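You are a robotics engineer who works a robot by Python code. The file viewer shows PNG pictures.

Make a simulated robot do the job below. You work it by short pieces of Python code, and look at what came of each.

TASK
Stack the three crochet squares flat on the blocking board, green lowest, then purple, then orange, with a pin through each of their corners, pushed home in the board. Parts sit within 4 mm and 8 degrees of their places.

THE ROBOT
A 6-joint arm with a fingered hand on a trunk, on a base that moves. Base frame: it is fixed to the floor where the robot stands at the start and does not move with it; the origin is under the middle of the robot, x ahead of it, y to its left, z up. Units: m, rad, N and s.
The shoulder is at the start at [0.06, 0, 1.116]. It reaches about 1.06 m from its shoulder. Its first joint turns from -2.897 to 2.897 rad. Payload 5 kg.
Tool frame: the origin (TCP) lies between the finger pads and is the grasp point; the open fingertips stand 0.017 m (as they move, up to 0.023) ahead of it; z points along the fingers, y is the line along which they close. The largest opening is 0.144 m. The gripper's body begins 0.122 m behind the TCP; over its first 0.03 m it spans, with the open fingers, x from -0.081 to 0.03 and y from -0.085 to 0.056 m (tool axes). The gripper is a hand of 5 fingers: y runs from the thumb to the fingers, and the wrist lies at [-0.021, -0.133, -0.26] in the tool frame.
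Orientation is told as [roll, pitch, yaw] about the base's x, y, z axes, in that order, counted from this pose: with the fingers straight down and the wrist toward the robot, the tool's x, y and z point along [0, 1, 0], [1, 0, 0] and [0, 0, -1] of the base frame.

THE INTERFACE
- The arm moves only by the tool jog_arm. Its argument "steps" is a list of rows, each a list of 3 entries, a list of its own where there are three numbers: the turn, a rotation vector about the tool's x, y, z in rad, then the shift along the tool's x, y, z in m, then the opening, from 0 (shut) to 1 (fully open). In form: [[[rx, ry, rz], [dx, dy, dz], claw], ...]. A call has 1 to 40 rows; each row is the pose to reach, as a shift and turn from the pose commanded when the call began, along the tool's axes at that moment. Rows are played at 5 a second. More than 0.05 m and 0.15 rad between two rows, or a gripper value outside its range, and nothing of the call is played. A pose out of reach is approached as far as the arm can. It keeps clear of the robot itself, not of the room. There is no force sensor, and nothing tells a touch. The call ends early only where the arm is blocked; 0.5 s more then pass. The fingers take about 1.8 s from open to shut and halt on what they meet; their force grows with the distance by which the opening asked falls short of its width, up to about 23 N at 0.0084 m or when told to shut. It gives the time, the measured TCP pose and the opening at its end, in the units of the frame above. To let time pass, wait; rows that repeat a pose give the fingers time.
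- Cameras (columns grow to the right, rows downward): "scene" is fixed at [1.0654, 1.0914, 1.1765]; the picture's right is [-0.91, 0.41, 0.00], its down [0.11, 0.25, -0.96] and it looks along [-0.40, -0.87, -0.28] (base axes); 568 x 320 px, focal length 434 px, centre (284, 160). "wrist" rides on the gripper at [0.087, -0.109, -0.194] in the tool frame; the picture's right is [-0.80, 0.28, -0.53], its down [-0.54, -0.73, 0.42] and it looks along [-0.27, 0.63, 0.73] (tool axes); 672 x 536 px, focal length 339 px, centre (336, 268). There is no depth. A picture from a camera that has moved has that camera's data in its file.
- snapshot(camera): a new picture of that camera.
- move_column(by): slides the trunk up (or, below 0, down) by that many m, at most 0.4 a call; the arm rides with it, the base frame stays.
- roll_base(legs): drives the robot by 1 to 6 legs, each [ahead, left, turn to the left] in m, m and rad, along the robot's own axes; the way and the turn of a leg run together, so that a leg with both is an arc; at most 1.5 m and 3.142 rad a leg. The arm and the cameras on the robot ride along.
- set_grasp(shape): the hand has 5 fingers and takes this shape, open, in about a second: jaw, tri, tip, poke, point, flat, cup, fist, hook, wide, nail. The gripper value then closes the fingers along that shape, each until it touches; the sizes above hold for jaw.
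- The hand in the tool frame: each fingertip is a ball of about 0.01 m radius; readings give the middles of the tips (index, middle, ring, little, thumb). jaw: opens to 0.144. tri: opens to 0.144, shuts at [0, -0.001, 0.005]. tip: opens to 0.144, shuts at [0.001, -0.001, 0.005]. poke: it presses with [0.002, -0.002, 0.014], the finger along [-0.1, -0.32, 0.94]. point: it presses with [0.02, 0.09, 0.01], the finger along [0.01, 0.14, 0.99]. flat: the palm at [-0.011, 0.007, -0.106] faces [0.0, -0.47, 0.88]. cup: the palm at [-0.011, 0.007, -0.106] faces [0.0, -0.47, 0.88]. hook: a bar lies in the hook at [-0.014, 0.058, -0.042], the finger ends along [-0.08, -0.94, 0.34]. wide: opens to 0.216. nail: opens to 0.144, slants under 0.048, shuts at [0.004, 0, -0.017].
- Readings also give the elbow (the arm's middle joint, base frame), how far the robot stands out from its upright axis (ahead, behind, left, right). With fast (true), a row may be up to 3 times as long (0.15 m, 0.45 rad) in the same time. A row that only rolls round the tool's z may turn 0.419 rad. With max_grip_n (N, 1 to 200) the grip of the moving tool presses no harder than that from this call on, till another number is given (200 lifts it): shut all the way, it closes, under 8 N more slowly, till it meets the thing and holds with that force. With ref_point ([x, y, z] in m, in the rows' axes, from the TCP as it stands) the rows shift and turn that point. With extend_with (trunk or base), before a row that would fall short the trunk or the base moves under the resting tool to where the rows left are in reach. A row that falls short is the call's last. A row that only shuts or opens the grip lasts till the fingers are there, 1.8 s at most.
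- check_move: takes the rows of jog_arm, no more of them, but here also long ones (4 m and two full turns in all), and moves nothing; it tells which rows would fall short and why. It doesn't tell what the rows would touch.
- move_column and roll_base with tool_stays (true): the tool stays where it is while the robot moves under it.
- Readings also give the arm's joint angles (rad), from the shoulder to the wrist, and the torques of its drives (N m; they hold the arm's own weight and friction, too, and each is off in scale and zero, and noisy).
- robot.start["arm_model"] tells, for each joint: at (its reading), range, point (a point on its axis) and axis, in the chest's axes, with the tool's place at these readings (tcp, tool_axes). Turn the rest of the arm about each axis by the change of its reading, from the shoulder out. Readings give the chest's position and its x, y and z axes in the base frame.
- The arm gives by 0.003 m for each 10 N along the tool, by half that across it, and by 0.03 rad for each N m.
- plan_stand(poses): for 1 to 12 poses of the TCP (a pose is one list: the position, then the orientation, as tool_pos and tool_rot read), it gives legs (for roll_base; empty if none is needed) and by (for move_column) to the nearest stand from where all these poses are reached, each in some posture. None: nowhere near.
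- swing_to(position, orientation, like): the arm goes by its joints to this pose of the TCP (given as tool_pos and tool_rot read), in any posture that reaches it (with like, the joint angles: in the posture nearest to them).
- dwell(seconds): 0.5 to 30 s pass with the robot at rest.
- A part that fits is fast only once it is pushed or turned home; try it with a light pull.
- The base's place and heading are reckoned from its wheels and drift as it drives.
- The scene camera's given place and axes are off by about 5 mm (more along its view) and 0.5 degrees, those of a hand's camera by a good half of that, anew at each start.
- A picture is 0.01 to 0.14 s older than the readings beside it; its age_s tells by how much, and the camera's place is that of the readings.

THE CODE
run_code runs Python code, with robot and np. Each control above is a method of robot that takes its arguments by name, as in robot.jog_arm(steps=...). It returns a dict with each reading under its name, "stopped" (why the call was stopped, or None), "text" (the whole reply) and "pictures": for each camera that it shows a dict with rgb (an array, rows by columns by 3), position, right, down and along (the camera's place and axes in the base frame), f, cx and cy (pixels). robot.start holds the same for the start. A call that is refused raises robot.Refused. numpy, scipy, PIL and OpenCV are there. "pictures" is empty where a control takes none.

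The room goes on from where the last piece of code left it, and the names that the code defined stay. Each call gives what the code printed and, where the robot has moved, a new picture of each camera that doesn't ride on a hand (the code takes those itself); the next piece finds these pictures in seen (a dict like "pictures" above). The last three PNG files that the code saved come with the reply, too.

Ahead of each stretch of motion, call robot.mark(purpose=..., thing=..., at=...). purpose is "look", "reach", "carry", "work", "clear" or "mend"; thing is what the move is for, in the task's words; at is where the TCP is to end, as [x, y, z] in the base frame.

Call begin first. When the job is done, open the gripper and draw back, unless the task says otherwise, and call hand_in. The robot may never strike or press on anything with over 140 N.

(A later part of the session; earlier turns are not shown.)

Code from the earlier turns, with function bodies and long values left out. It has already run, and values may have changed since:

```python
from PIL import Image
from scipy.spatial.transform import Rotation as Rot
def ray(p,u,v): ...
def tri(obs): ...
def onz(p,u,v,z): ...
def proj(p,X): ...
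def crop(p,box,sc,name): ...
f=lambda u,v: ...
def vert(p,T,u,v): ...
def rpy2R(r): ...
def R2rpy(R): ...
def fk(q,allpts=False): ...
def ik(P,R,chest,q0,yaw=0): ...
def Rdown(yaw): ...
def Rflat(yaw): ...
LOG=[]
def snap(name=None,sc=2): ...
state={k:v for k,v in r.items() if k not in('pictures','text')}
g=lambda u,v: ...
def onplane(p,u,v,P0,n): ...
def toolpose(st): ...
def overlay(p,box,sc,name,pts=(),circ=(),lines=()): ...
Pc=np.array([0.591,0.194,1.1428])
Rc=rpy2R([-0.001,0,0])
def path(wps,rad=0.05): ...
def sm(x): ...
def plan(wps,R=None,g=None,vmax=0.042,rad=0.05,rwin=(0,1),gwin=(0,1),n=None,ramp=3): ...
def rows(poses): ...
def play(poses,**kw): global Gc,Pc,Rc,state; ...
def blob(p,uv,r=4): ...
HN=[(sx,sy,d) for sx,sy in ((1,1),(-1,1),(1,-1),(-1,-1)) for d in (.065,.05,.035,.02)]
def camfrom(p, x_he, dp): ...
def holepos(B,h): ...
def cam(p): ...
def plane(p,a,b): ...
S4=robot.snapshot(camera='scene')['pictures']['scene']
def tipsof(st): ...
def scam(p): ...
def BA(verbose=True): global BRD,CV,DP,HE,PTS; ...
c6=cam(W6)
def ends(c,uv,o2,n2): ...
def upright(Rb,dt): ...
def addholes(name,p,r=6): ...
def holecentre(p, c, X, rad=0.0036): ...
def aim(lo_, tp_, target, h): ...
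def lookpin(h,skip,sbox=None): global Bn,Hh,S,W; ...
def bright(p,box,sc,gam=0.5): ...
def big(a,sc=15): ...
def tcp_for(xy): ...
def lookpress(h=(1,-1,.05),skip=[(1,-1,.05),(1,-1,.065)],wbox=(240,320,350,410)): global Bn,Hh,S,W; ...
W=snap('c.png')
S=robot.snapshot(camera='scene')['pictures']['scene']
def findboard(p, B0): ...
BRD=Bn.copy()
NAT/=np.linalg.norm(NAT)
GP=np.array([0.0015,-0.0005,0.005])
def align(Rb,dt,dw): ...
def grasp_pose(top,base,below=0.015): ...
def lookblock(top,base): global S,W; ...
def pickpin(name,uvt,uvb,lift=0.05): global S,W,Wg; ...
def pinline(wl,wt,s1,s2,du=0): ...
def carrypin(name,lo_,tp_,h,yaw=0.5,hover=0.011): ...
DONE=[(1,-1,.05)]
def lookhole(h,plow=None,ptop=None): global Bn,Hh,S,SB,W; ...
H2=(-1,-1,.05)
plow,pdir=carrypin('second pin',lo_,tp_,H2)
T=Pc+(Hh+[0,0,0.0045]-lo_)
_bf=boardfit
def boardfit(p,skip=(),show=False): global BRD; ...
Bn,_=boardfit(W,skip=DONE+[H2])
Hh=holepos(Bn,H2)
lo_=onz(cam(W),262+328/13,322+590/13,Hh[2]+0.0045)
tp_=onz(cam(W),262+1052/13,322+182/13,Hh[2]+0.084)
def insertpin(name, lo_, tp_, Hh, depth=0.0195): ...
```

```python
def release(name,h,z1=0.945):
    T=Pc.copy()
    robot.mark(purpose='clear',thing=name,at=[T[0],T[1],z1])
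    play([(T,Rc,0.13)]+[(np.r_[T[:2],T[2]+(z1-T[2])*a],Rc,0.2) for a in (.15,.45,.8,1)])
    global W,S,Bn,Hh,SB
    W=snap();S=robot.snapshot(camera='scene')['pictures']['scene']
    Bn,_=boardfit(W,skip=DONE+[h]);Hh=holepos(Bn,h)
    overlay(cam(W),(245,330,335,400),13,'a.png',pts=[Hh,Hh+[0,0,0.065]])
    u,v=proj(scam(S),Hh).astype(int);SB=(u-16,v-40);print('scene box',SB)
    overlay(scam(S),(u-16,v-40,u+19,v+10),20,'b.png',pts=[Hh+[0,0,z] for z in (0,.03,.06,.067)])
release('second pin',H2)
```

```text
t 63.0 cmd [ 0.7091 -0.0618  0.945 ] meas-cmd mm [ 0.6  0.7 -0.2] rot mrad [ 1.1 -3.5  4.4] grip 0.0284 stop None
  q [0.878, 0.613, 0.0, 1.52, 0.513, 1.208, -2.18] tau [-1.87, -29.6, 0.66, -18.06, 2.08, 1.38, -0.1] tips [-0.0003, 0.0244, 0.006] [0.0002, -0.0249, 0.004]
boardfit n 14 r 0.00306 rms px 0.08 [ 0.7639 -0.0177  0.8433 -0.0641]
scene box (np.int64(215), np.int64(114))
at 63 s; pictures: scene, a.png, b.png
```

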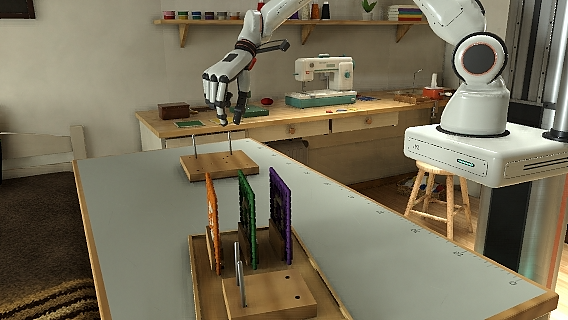

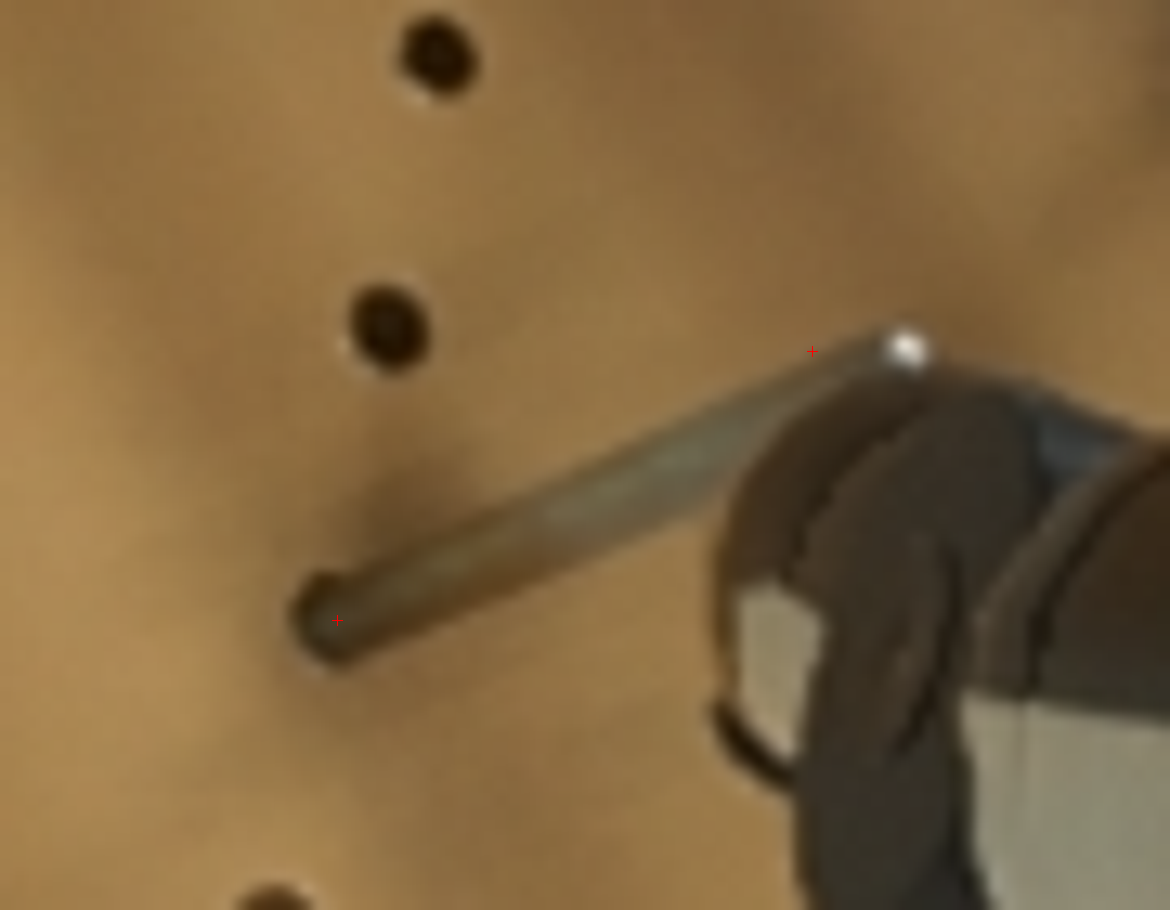

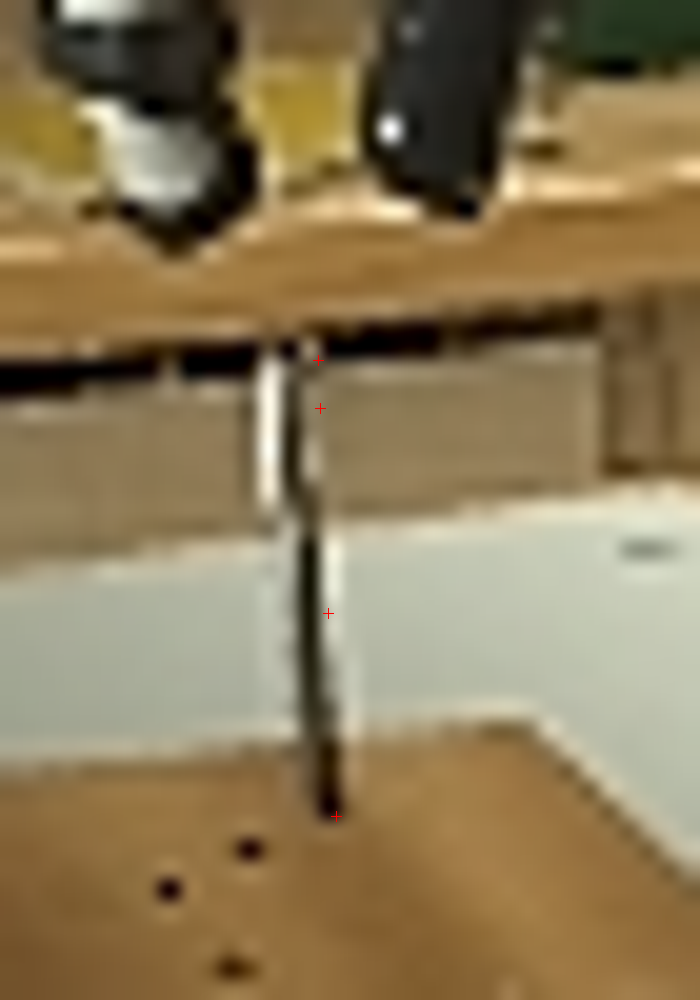

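```python
DONE.append(H2);BRD=(BRD+Bn)/2
s4=scam(S4)
Cb=onz(c6,250+565/9,280+225/9,0.8449);Ct=onz(s4,225+14.8,205+57.4,0.909);Bb=PTS['Bb2'];Bt=onz(s4,225+11.8,205+37.7,0.909)
print(Cb,Ct,Bb,Bt)
def reachpin(name,top,base):
    Tg,Rg,d=grasp_pose(top,base);Tg=Tg-[0.0005,0.0007,-0.0004]
    ps_=plan([[Pc[0]+0.01,Pc[1]+0.03,1.01],np.r_[(Tg-d*0.12)[:2],1.02],Tg-d*0.03,Tg],R=Rg,g=0.2,rad=[0.05,0.07,0.01],rwin=(0.1,0.75))
    print(len(ps_),robot.check_move(steps=rows(ps_))['text'][:25])
    robot.mark(purpose='reach',thing=name,at=Tg.tolist())
    play(ps_);lookblock(top,base)
reachpin('third pin',Ct,Cb)
```

```text
[0.9178 0.6367 0.8449] [0.922  0.6394 0.909 ] [0.9091 0.5876 0.8449] [0.9089 0.5881 0.909 ]
24 every row is in reach
fin
t 69.0 cmd [0.9217 0.637  0.8994] meas-cmd mm [ 0.4  1.  -0.7] rot mrad [-6.   3.4  2.3] grip 0.0285 stop None
  q [-0.349, 0.819, 0.0, 1.271, 0.239, 0.503, -0.665] tau [-1.17, -35.45, 0.82, -19.39, 0.61, -1.57, -0.12] tips [-0.0003, 0.0244, 0.006] [0.0002, -0.0249, 0.004]
scene box 218 230
at 69 s; pictures: scene, a.png, b.png
```

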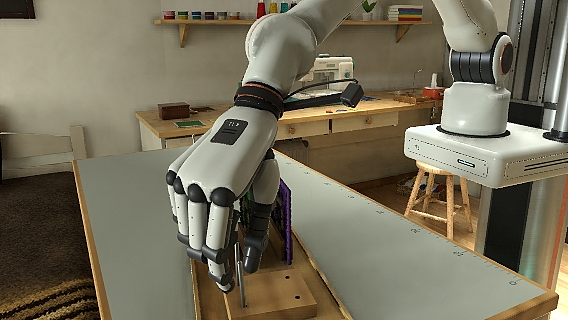

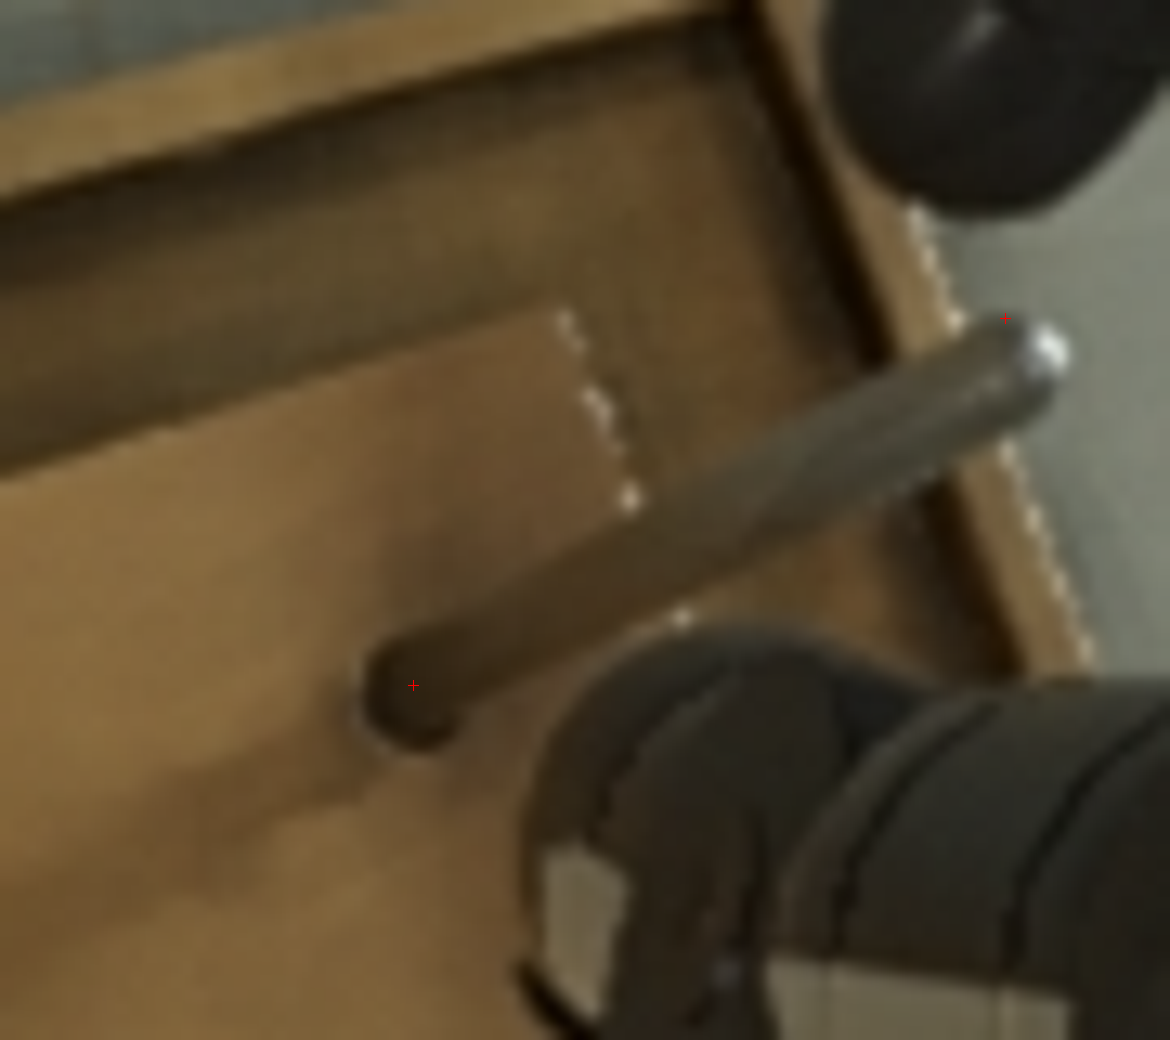

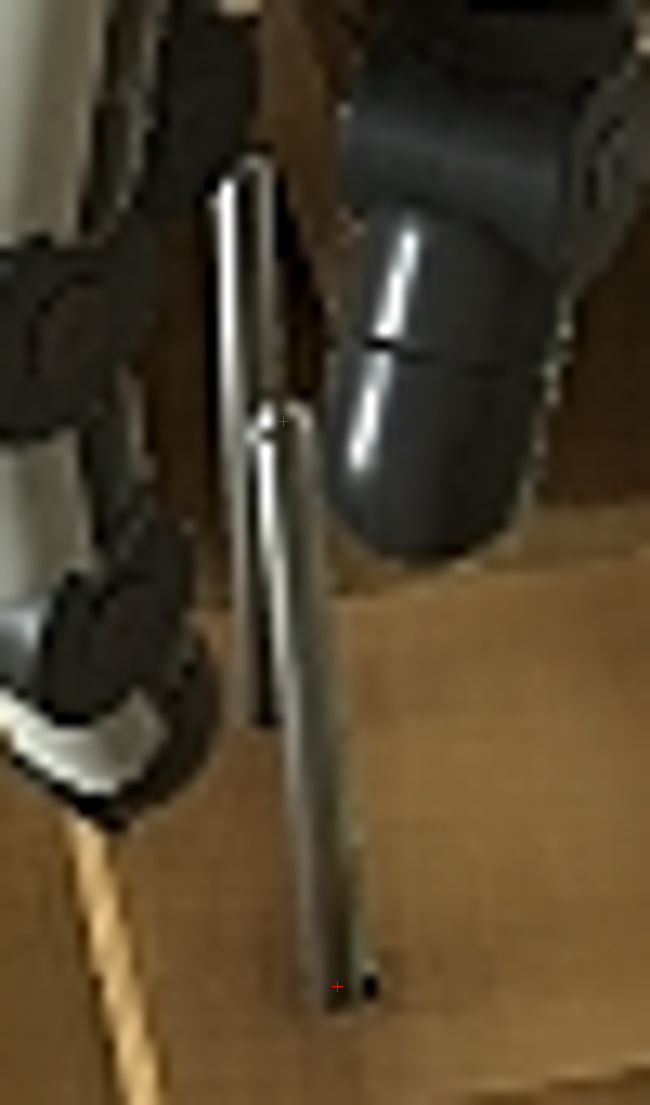

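```python
cp=[];cr=[]
for p in LOG:
    P,R=toolpose(p['state']);cp.append(R.T@(p['position']-P));cr.append(R.T@np.array([p['right'],p['down'],p['along']]).T)
print(np.mean(cp,0),np.std(cp,0),np.median(cp,0))
CAMP=np.median(cp,0);CAMR=Rot.from_matrix(np.array(cr)).mean().as_matrix()
def cam(p):
    P,R=toolpose(p['state']);q=dict(p);M=R@CAMR
    q.update(position=P+R@CAMP,right=M[:,0],down=M[:,1],along=M[:,2]);return camfrom(q,HE,np.zeros(6))
def pickpin(name,uvt,uvb,lift=0.05):
    global W,S,Wg,SB
    c=cam(W);P,R=toolpose(state)
    top=onz(c,*uvt,0.909);base=onz(c,*uvb,0.8449)
    Tg,Rg,d=grasp_pose(top,base);print('top',top,'base',base,'d',d,'shift',R.T@(Tg-P))
    T=Pc+(Tg-P);Rn=Rg@R.T@Rc
    robot.mark(purpose='reach',thing=name,at=T.tolist())
    play(plan([T],R=Rn,g=0.13,n=2,ramp=0)+[(T,Rn,0.0)],max_grip_n=5)
    Wg=snap()
    sep=np.linalg.norm(np.array(state['fingertips'][0])-state['fingertips'][4]);print('tip separation',sep)
    if sep>0.0208:
        robot.mark(purpose='carry',thing=name,at=(T-d*lift).tolist())
        play([(T-d*z,Rn,0.0) for z in (0.004,0.012,0.023,0.037,lift)])
    W=snap();S=robot.snapshot(camera='scene')['pictures']['scene']
    P,R=toolpose(state);lo_=P+R@(GP+NAT*0.065);tp_=P+R@(GP-NAT*0.015)
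    overlay(cam(W),(260,310,350,390),13,'a.png',pts=[tp_,lo_])
    u,v=proj(scam(S),lo_).astype(int);SB=(u-25,v-75)
    overlay(scam(S),(u-25,v-75,u+25,v+10),13,'b.png',pts=[lo_,P+R@(GP+NAT*0.02)]);print('scene box',SB)
    Image.fromarray(np.hstack([bright(p,(310,315,350,355),12) for p in (Wg,W)])).save('c.png')
pickpin('third pin',(260+1012/13,310+370/13),(260+422/13,310+688/13))
```

```text
[ 0.0869 -0.1091 -0.1934] [0.0008 0.0008 0.0006] [ 0.0869 -0.1093 -0.1934]
top [0.9203 0.637  0.909 ] base [0.9177 0.6363 0.8449] d [-0.0412 -0.0102 -0.9991] shift [-0.0012 -0.0024 -0.0003]
t 71.3 cmd [0.9204 0.6347 0.8998] meas-cmd mm [-0.8 -0.1 -0.1] rot mrad [-4.7  1.7  6.9] grip 0.0007 stop None
  q [-0.335, 0.792, 0.0, 1.333, 0.393, 0.44, -0.78] tau [-1.55, -35.31, 0.46, -19.38, 0.63, -1.45, -0.1] tips [0.0025, 0.0108, 0.0056] [-0.0002, -0.0119, 0.004]
tip separation 0.022915933321599625
t 72.8 cmd [0.9225 0.6352 0.9497] meas-cmd mm [ 0.8 -2.1 -0.3] rot mrad [-6.4  0.6  6.8] grip 0.0001 stop None
  q [-0.333, 0.737, 0.0, 1.297, 0.279, 0.538, -0.71] tau [-1.61, -34.04, 0.65, -20.64, 0.72, -1.6, -0.17] tips [0.0018, 0.01, 0.0063] [-0.0002, -0.0119, 0.004]
scene box (np.int64(215), np.int64(205))
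at 73 s; pictures: scene, a.png, b.png, c.png
```

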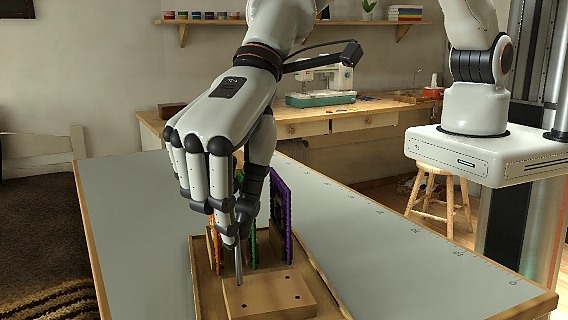

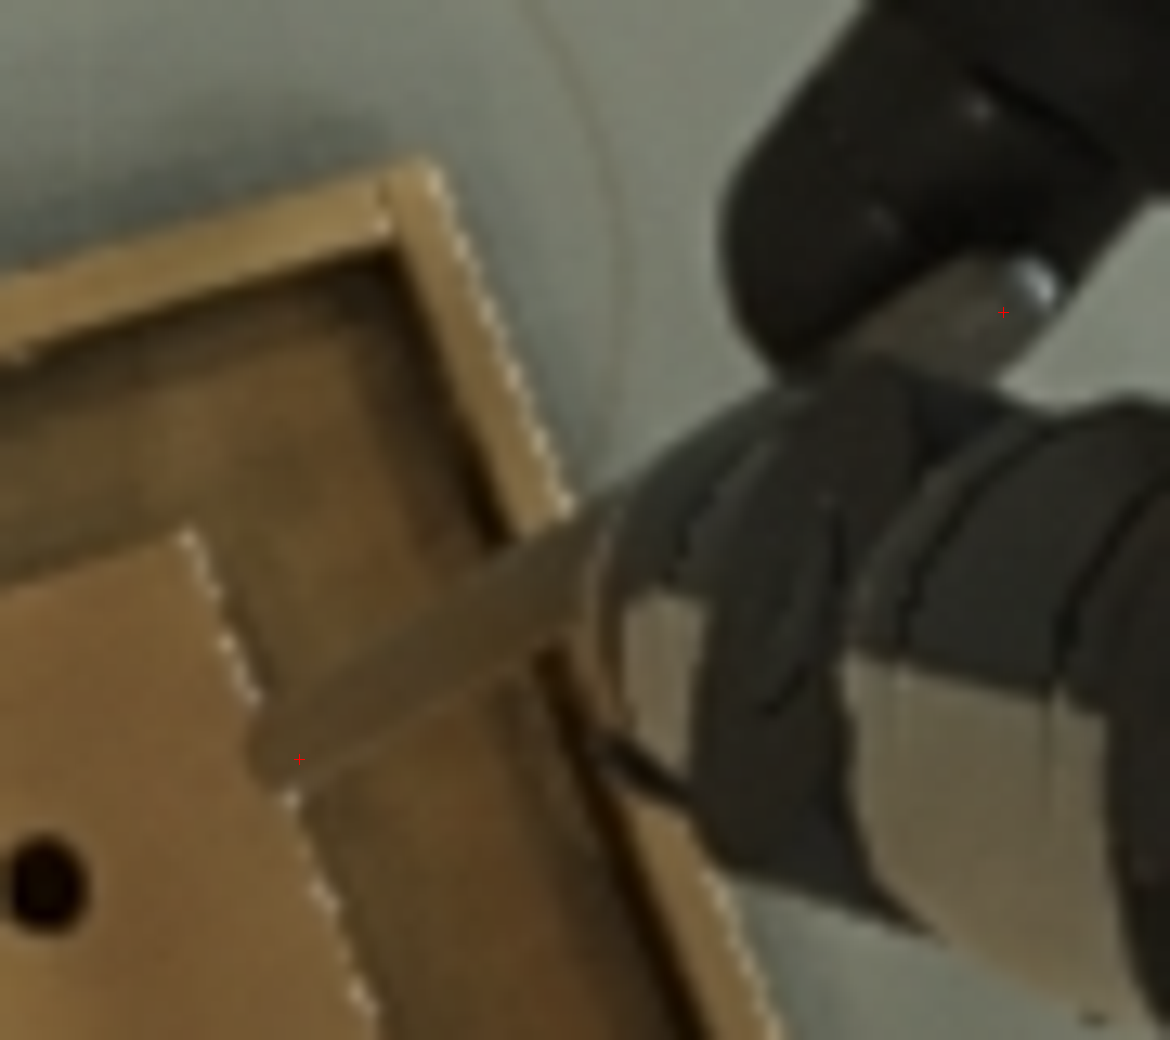

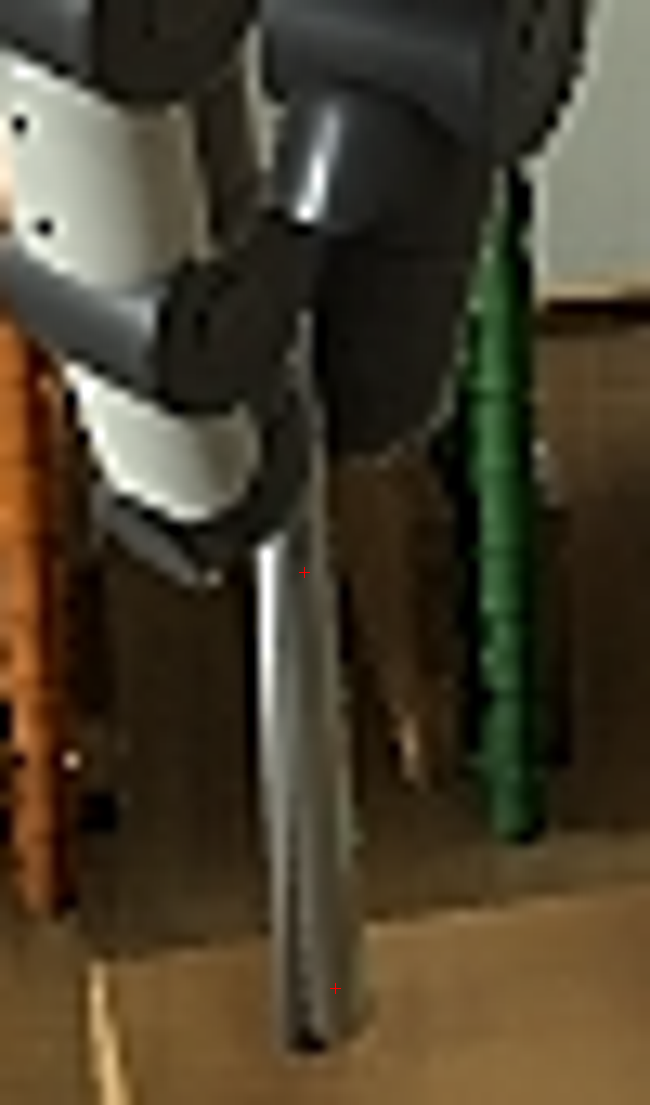

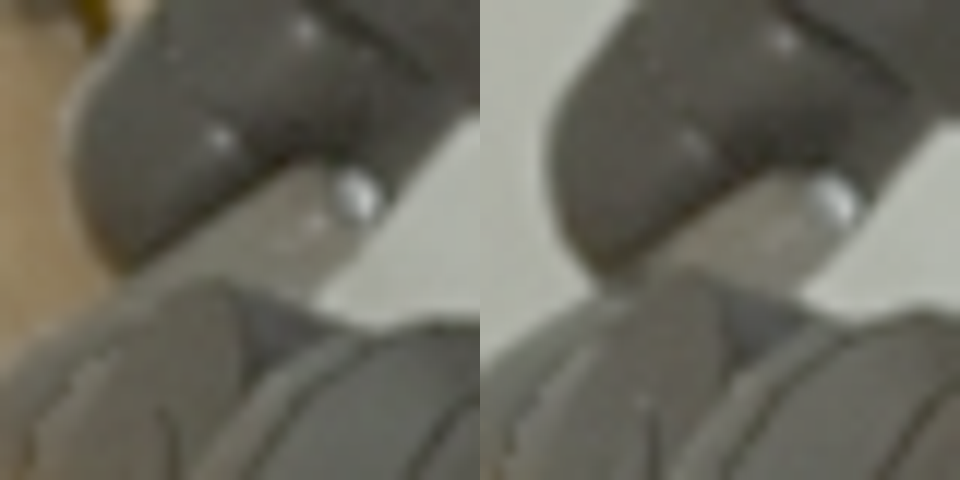

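```python
lo_,tp_=pinline((260+295/13,310+742/13),(260+998/13,310+303/13),(SB[0]+298/13,SB[1]+550/13),(SB[0]+336/13,SB[1]+1000/13))
H3=(1,1,.05)
plow,pdir=carrypin('third pin',lo_,tp_,H3,hover=0.009)
```

```text
low [0.9201 0.6346 0.8794] [ 0.0022 -0.0055  0.0698] top [0.9236 0.6349 0.9584] [ 0.0015  0.0018 -0.0089] len 0.0790731996042258 dir [ 0.0089 -0.0914  0.9958] at tips [0.0016 0.0005 0.005 ]
23 every row is in reach
fin
t 77.9 cmd [0.8166 0.0274 0.9226] meas-cmd mm [ 1.  -1.1  0. ] rot mrad [4.5 1.9 5. ] grip 0.0001 stop None
  q [0.665, 0.691, 0.0, 1.461, 0.641, 1.038, -2.018] tau [-1.96, -31.51, 0.73, -17.44, 2.04, 1.01, -0.16] tips [0.0018, 0.01, 0.0063] [-0.0002, -0.0119, 0.004]
boardfit n 11 r 0.00317 rms px 0.09 [ 0.7657 -0.0171  0.8436 -0.0619]
hole [0.8187 0.0297 0.8436] expected ends [array([0.8176, 0.0284, 0.8526]), array([0.8177, 0.0281, 0.9321])]
scene box (np.int64(186), np.int64(128))
at 78 s; pictures: scene, a.png, b.png
```

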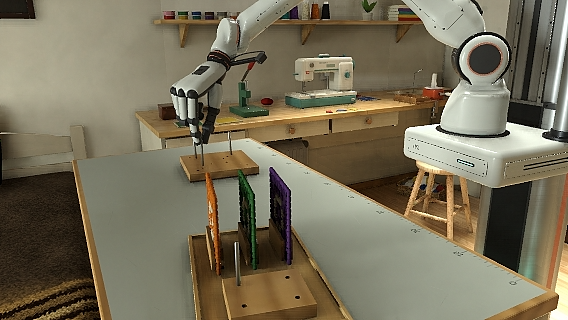

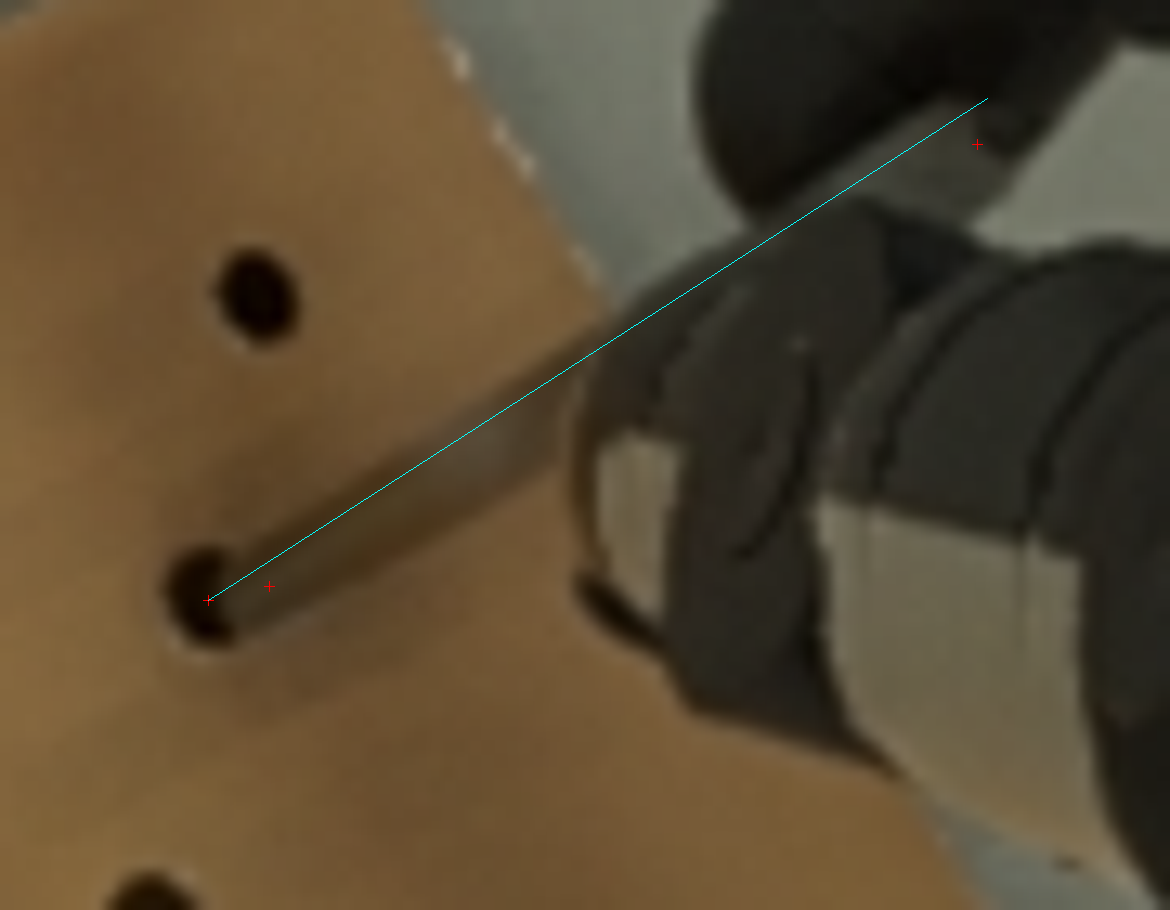

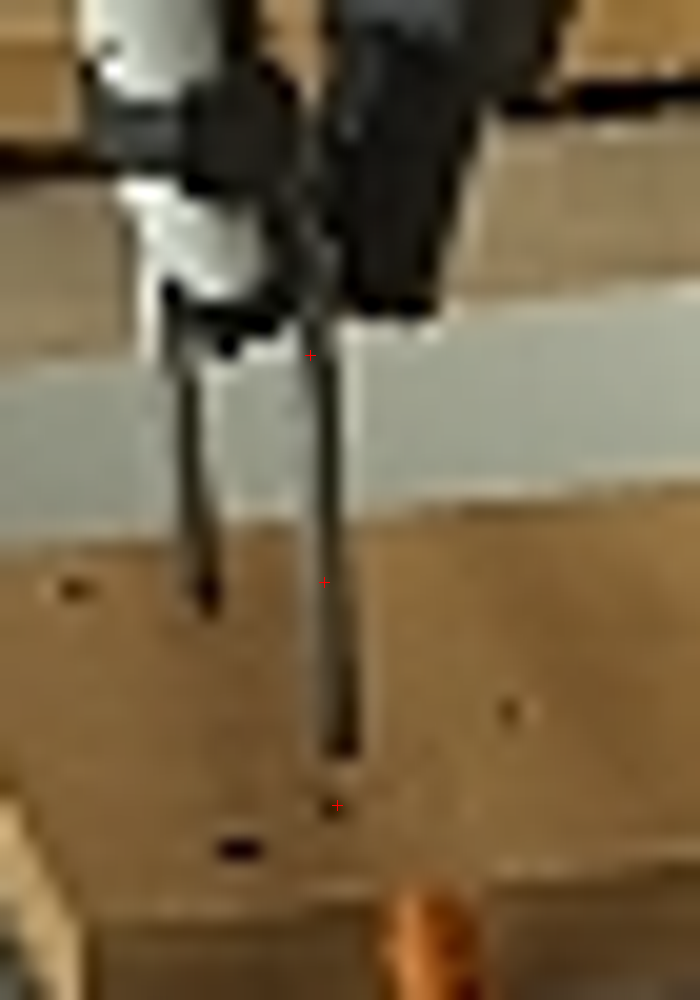

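```python
lo_=onz(cam(W),262+264/13,322+594/13,Hh[2]+0.0087);tp_=onz(cam(W),262+975/13,322+150/13,Hh[2]+0.0878);print(lo_-Hh,tp_-Hh)
def insertpin(name,lo_,tp_,Hh,depth=0.0195):
    h0=lo_[2]-Hh[2];d=(lo_-tp_)/np.linalg.norm(lo_-tp_);ax=np.cross(d,[0,0,-1.]);ps_=[]
    for fr,h in [(.5,h0-0.001),(1,0.0055),(1,0.0035),(1,0.001),(1,-0.003),(1,-0.008),(1,-0.013),(1,-0.017),(1,-depth)]:
        D=Rot.from_rotvec(ax*fr).as_matrix();ps_.append((Hh+[0,0,h]+D@(Pc-lo_),D@Rc,0.0))
    robot.mark(purpose='work',thing=name,at=ps_[-1][0].tolist())
    play(ps_)
insertpin('third pin',lo_,tp_,Hh)
lookhole(H3,plow)
print(np.array(state['tool_pos'])-Hh)
```

```text
[-0.0016 -0.0015  0.0087] [-0.0008 -0.0019  0.0878]
t 80.7 cmd [0.8175 0.0293 0.8944] meas-cmd mm [ 2.1 -0.9  0.9] rot mrad [ 2.3 -1.2  4.8] grip 0.0001 stop None
  q [0.658, 0.723, 0.0, 1.487, 0.71, 0.984, -2.073] tau [-1.96, -30.81, 0.65, -18.24, 1.86, 1.21, -0.03] tips [0.0019, 0.0077, 0.0053] [0.0004, -0.008, 0.004]
boardfit n 11 r 0.00316 rms px 0.11 [ 0.765  -0.0192  0.8434 -0.0629]
hole [0.818  0.0276 0.8434] expected ends [array([0.8205, 0.03  , 0.8253])]
scene box (np.int64(186), np.int64(128))
[0.0016 0.0008 0.0519]
at 81 s; pictures: scene, a.png, b.png
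```

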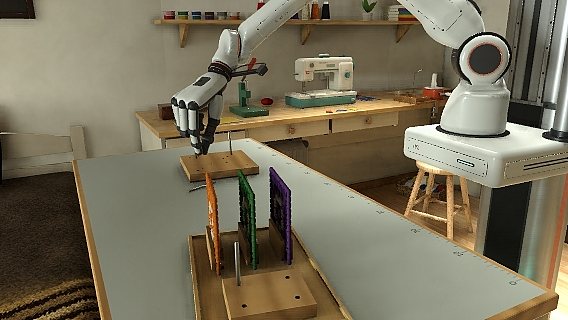

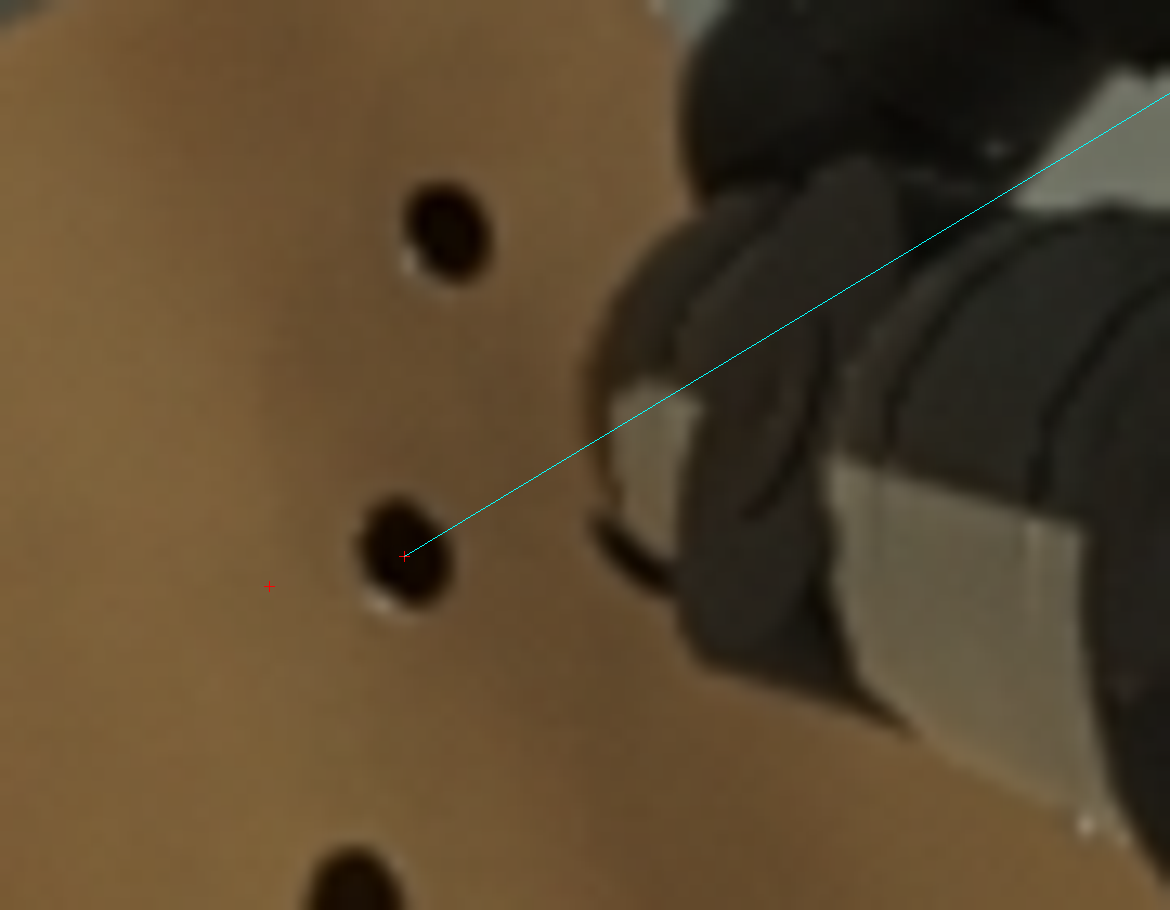

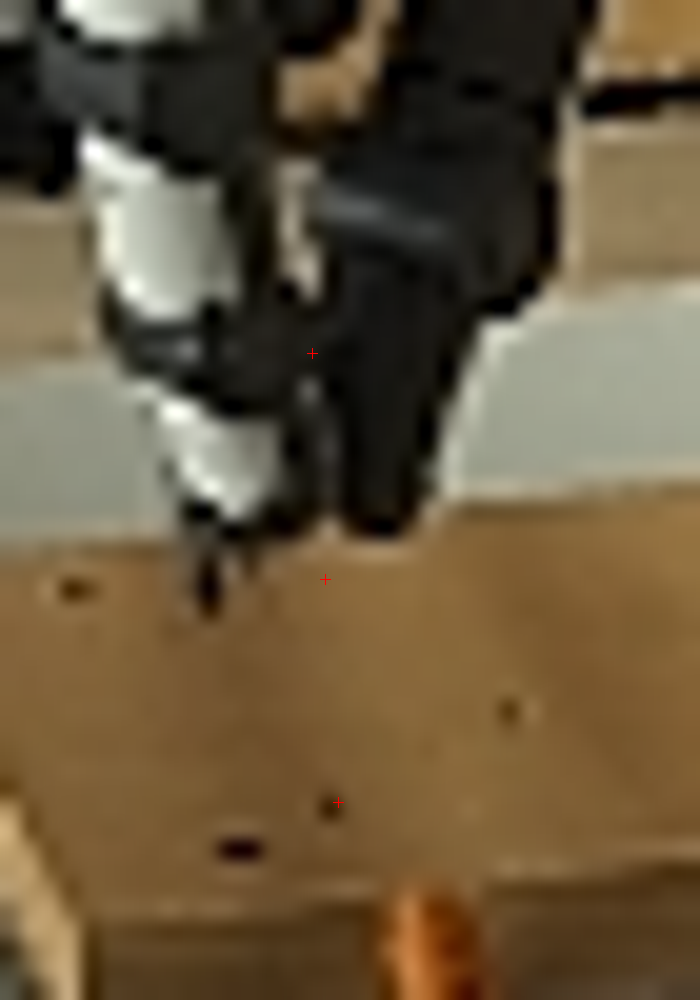

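```python
W0b=W
W=snap('a.png');S=robot.snapshot(camera='scene')['pictures']['scene']
crop(S,(165,140,255,215),13,'b.png')
crop(W0b,(0,0,672,536),1,'c.png')
```

```text
at 81 s; pictures: a.png, b.png, c.png
```

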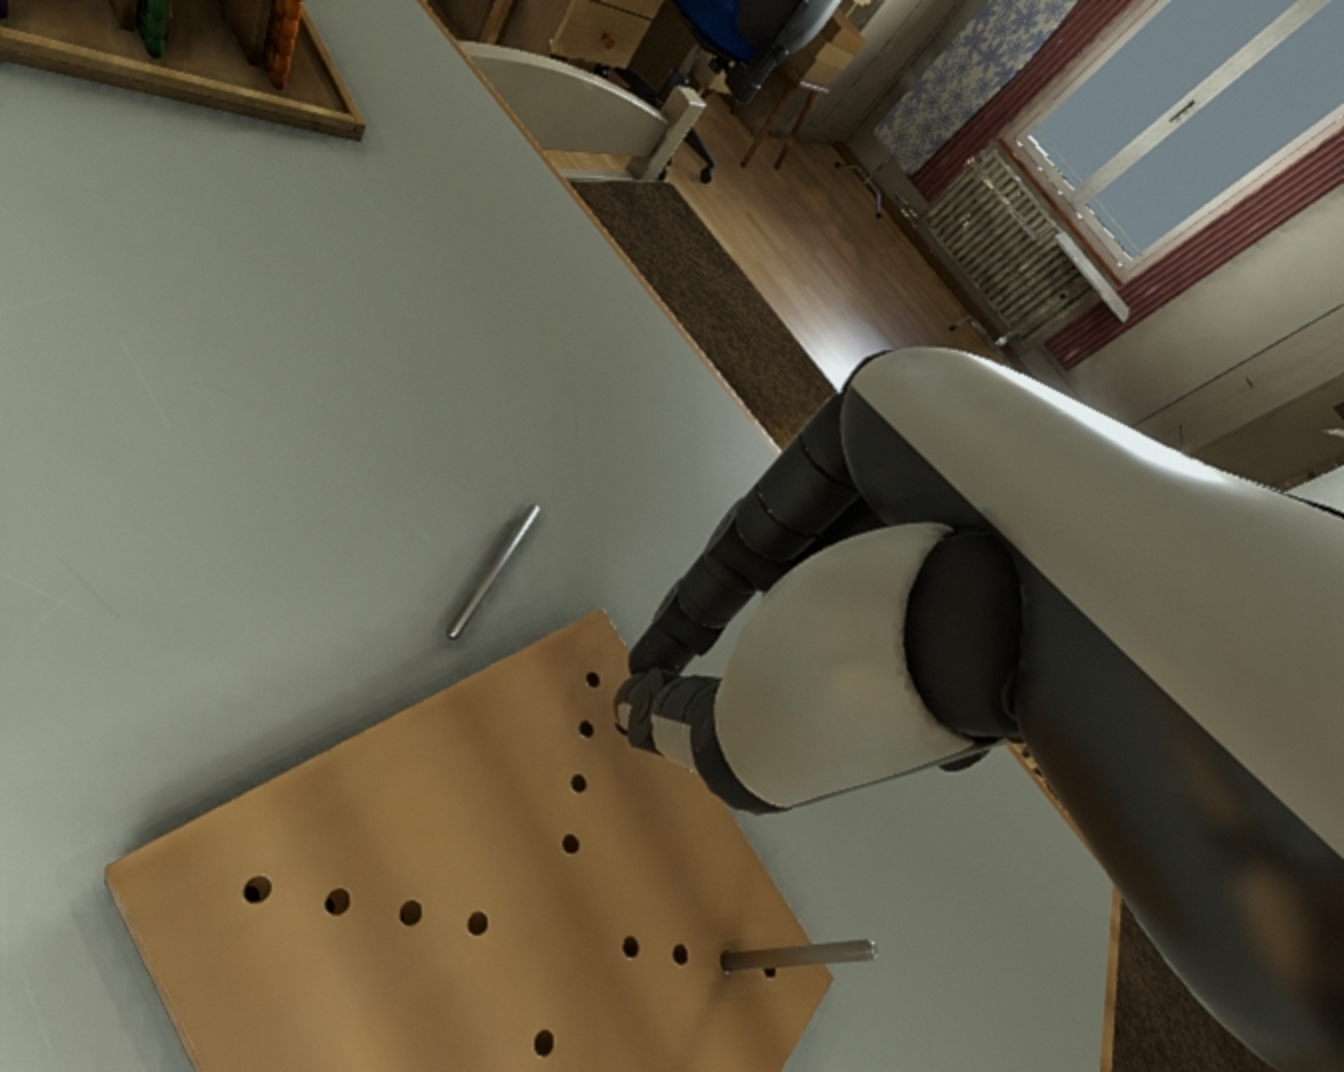

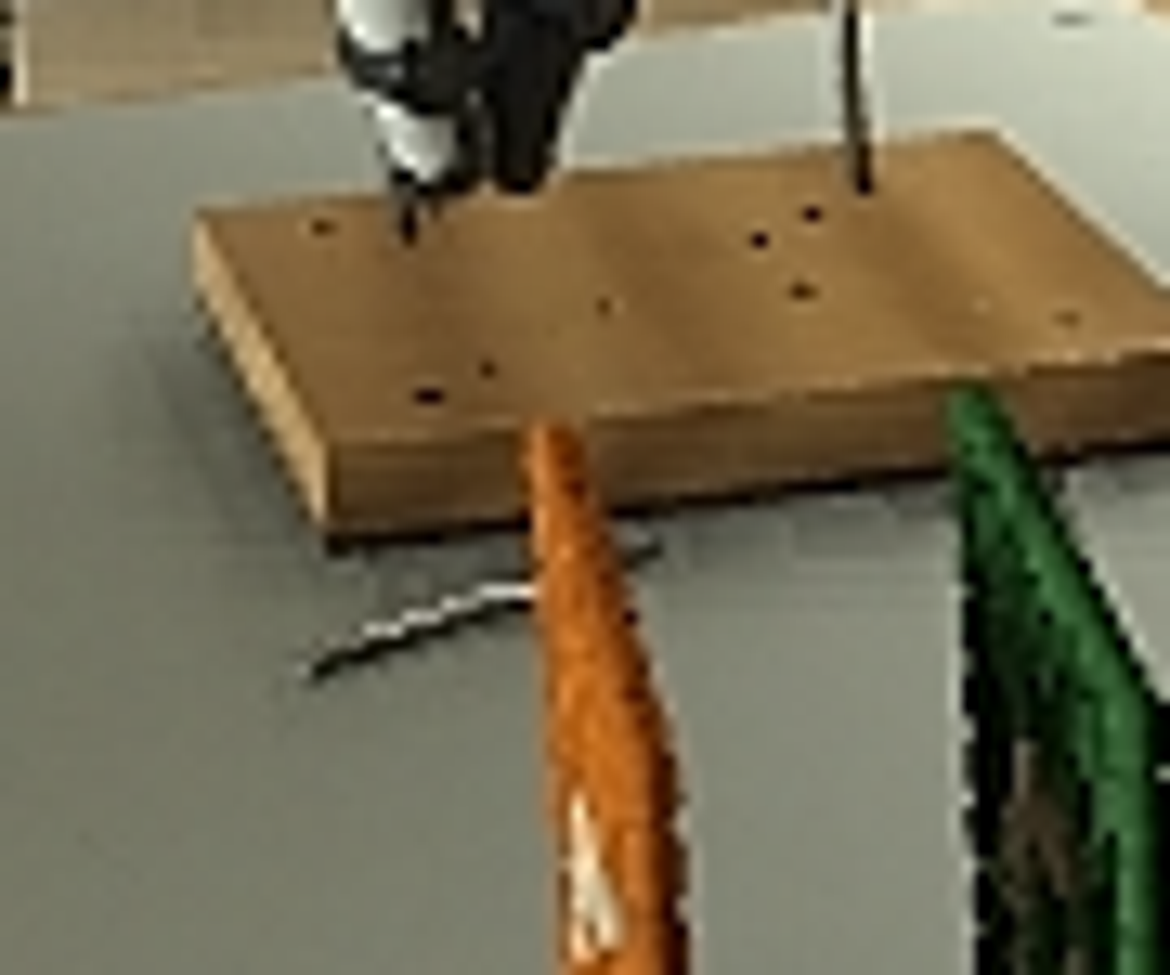

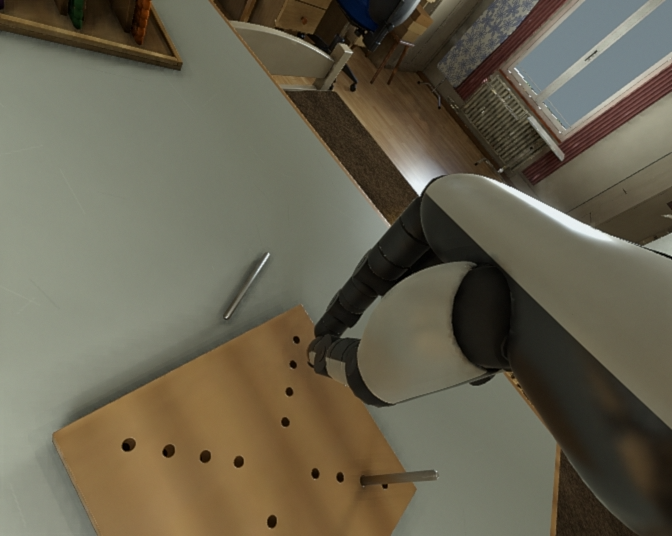

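```python
Image.fromarray(bright(W,(210,240,290,330),12,0.8)).save('a.png')
c=cam(W)
# table height from the board's lower edge
for z in (0.8265,0.825):
    E1=onz(c,451.5/2,638/2,z);E2=onz(c,537.5/2,507/2,z);print(E1,E2,np.linalg.norm(E2-E1),np.degrees(np.arctan2(*(E2-E1)[1::-1])))
print([holepos(Bn,(a,b,.089)) for a in(1,-1) for b in (1,-1)])
ch=np.array(state['chest position']);q=state['joint angles']
def show(lst,q):
    for n,P_,R_ in lst:
        q,e=ik(P_,R_,ch,q);print(n,q.round(2),round(e,4))
    return q
Ry=lambda a:Rot.from_rotvec([0,a,0]).as_matrix()
L=[('up',[0.84,0.1,0.97],Rdown(y)) for y in (0.3,0,-0.3,-0.6,-1.06)]+[('pick',[0.85,0.125,0.82],Rdown(-1.06)),('set',[0.70,0.035,0.84],Rdown(-1.63))]
Rr=Rdown(-1.63)@Ry(np.radians(35));print(Rr)
L+=[('regrasp',[0.662,0.037,0.85],Rr)]
Ri=Rdown(0)@Ry(np.radians(-55));print(Ri)
for a in (.25,.5,.75,1): L.append(('turn',[0.72+a*.1,0.04,0.98],Rr@Rot.from_rotvec(Rot.from_matrix(Rr.T@Ri).as_rotvec()*a).as_matrix()))
L+=[('ins++',[0.818,0.03,0.9],Ri),('ins-+',[0.718,0.036,0.9],Ri)]
show(L,q)
```

```text
[0.8015 0.0882 0.8265] [0.8774 0.125  0.8265] 0.08443292267185319 25.895929205667507
[0.8023 0.0884 0.825 ] [0.8787 0.1255 0.825 ] 0.08494108332603317 25.89592920566753
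[array([0.8594, 0.064 , 0.8434]), array([ 0.8482, -0.1136,  0.8434]), array([0.6817, 0.0752, 0.8434]), array([ 0.6706, -0.1024,  0.8434])]
[[ 0.8177 -0.0592  0.5726]
 [-0.0485 -0.9982 -0.0339]
 [ 0.5736  0.     -0.8192]]
[[ 0.      1.      0.    ]
 [ 0.5736  0.     -0.8192]
 [-0.8192  0.     -0.5736]]
up [ 0.49  0.53  0.    1.57  0.51  0.81 -1.48] 0.0
up [ 0.43  0.45  0.    1.68  0.44  0.56 -1.03] 0.0
up [ 0.37  0.41  0.    1.74  0.02  0.4  -0.27] 0.0
up [ 0.29  0.41  0.    1.74 -0.6   0.47  0.57] 0.0
up [ 0.19  0.47  0.    1.65 -0.99  0.84  1.16] 0.0
pick [ 0.15  0.73  0.    1.67 -1.22  0.68  1.6 ] 0.0
set [ 0.29  0.55  0.    1.91 -1.22  0.91  1.86] 0.0
regrasp [ 0.37  0.32  0.    2.34 -1.97  0.58  3.  ] 0.0483
turn [ 0.28  0.2   0.    2.18 -1.79  0.65  2.27] 0.0
turn [ 0.23  0.28  0.    2.08 -1.88  0.73  1.8 ] 0.0
turn [ 0.18  0.36  0.    2.01 -1.99  0.75  1.38] 0.0
turn [ 0.15  0.43  0.    1.96 -2.1   0.73  0.97] 0.0
ins++ [ 0.17  0.6   0.    1.96 -2.33  0.8   1.2 ] 0.0
ins-+ [ 0.2   0.43  0.    2.28 -2.52  0.89  1.36] 0.0
at 81 s; pictures: a.png
```

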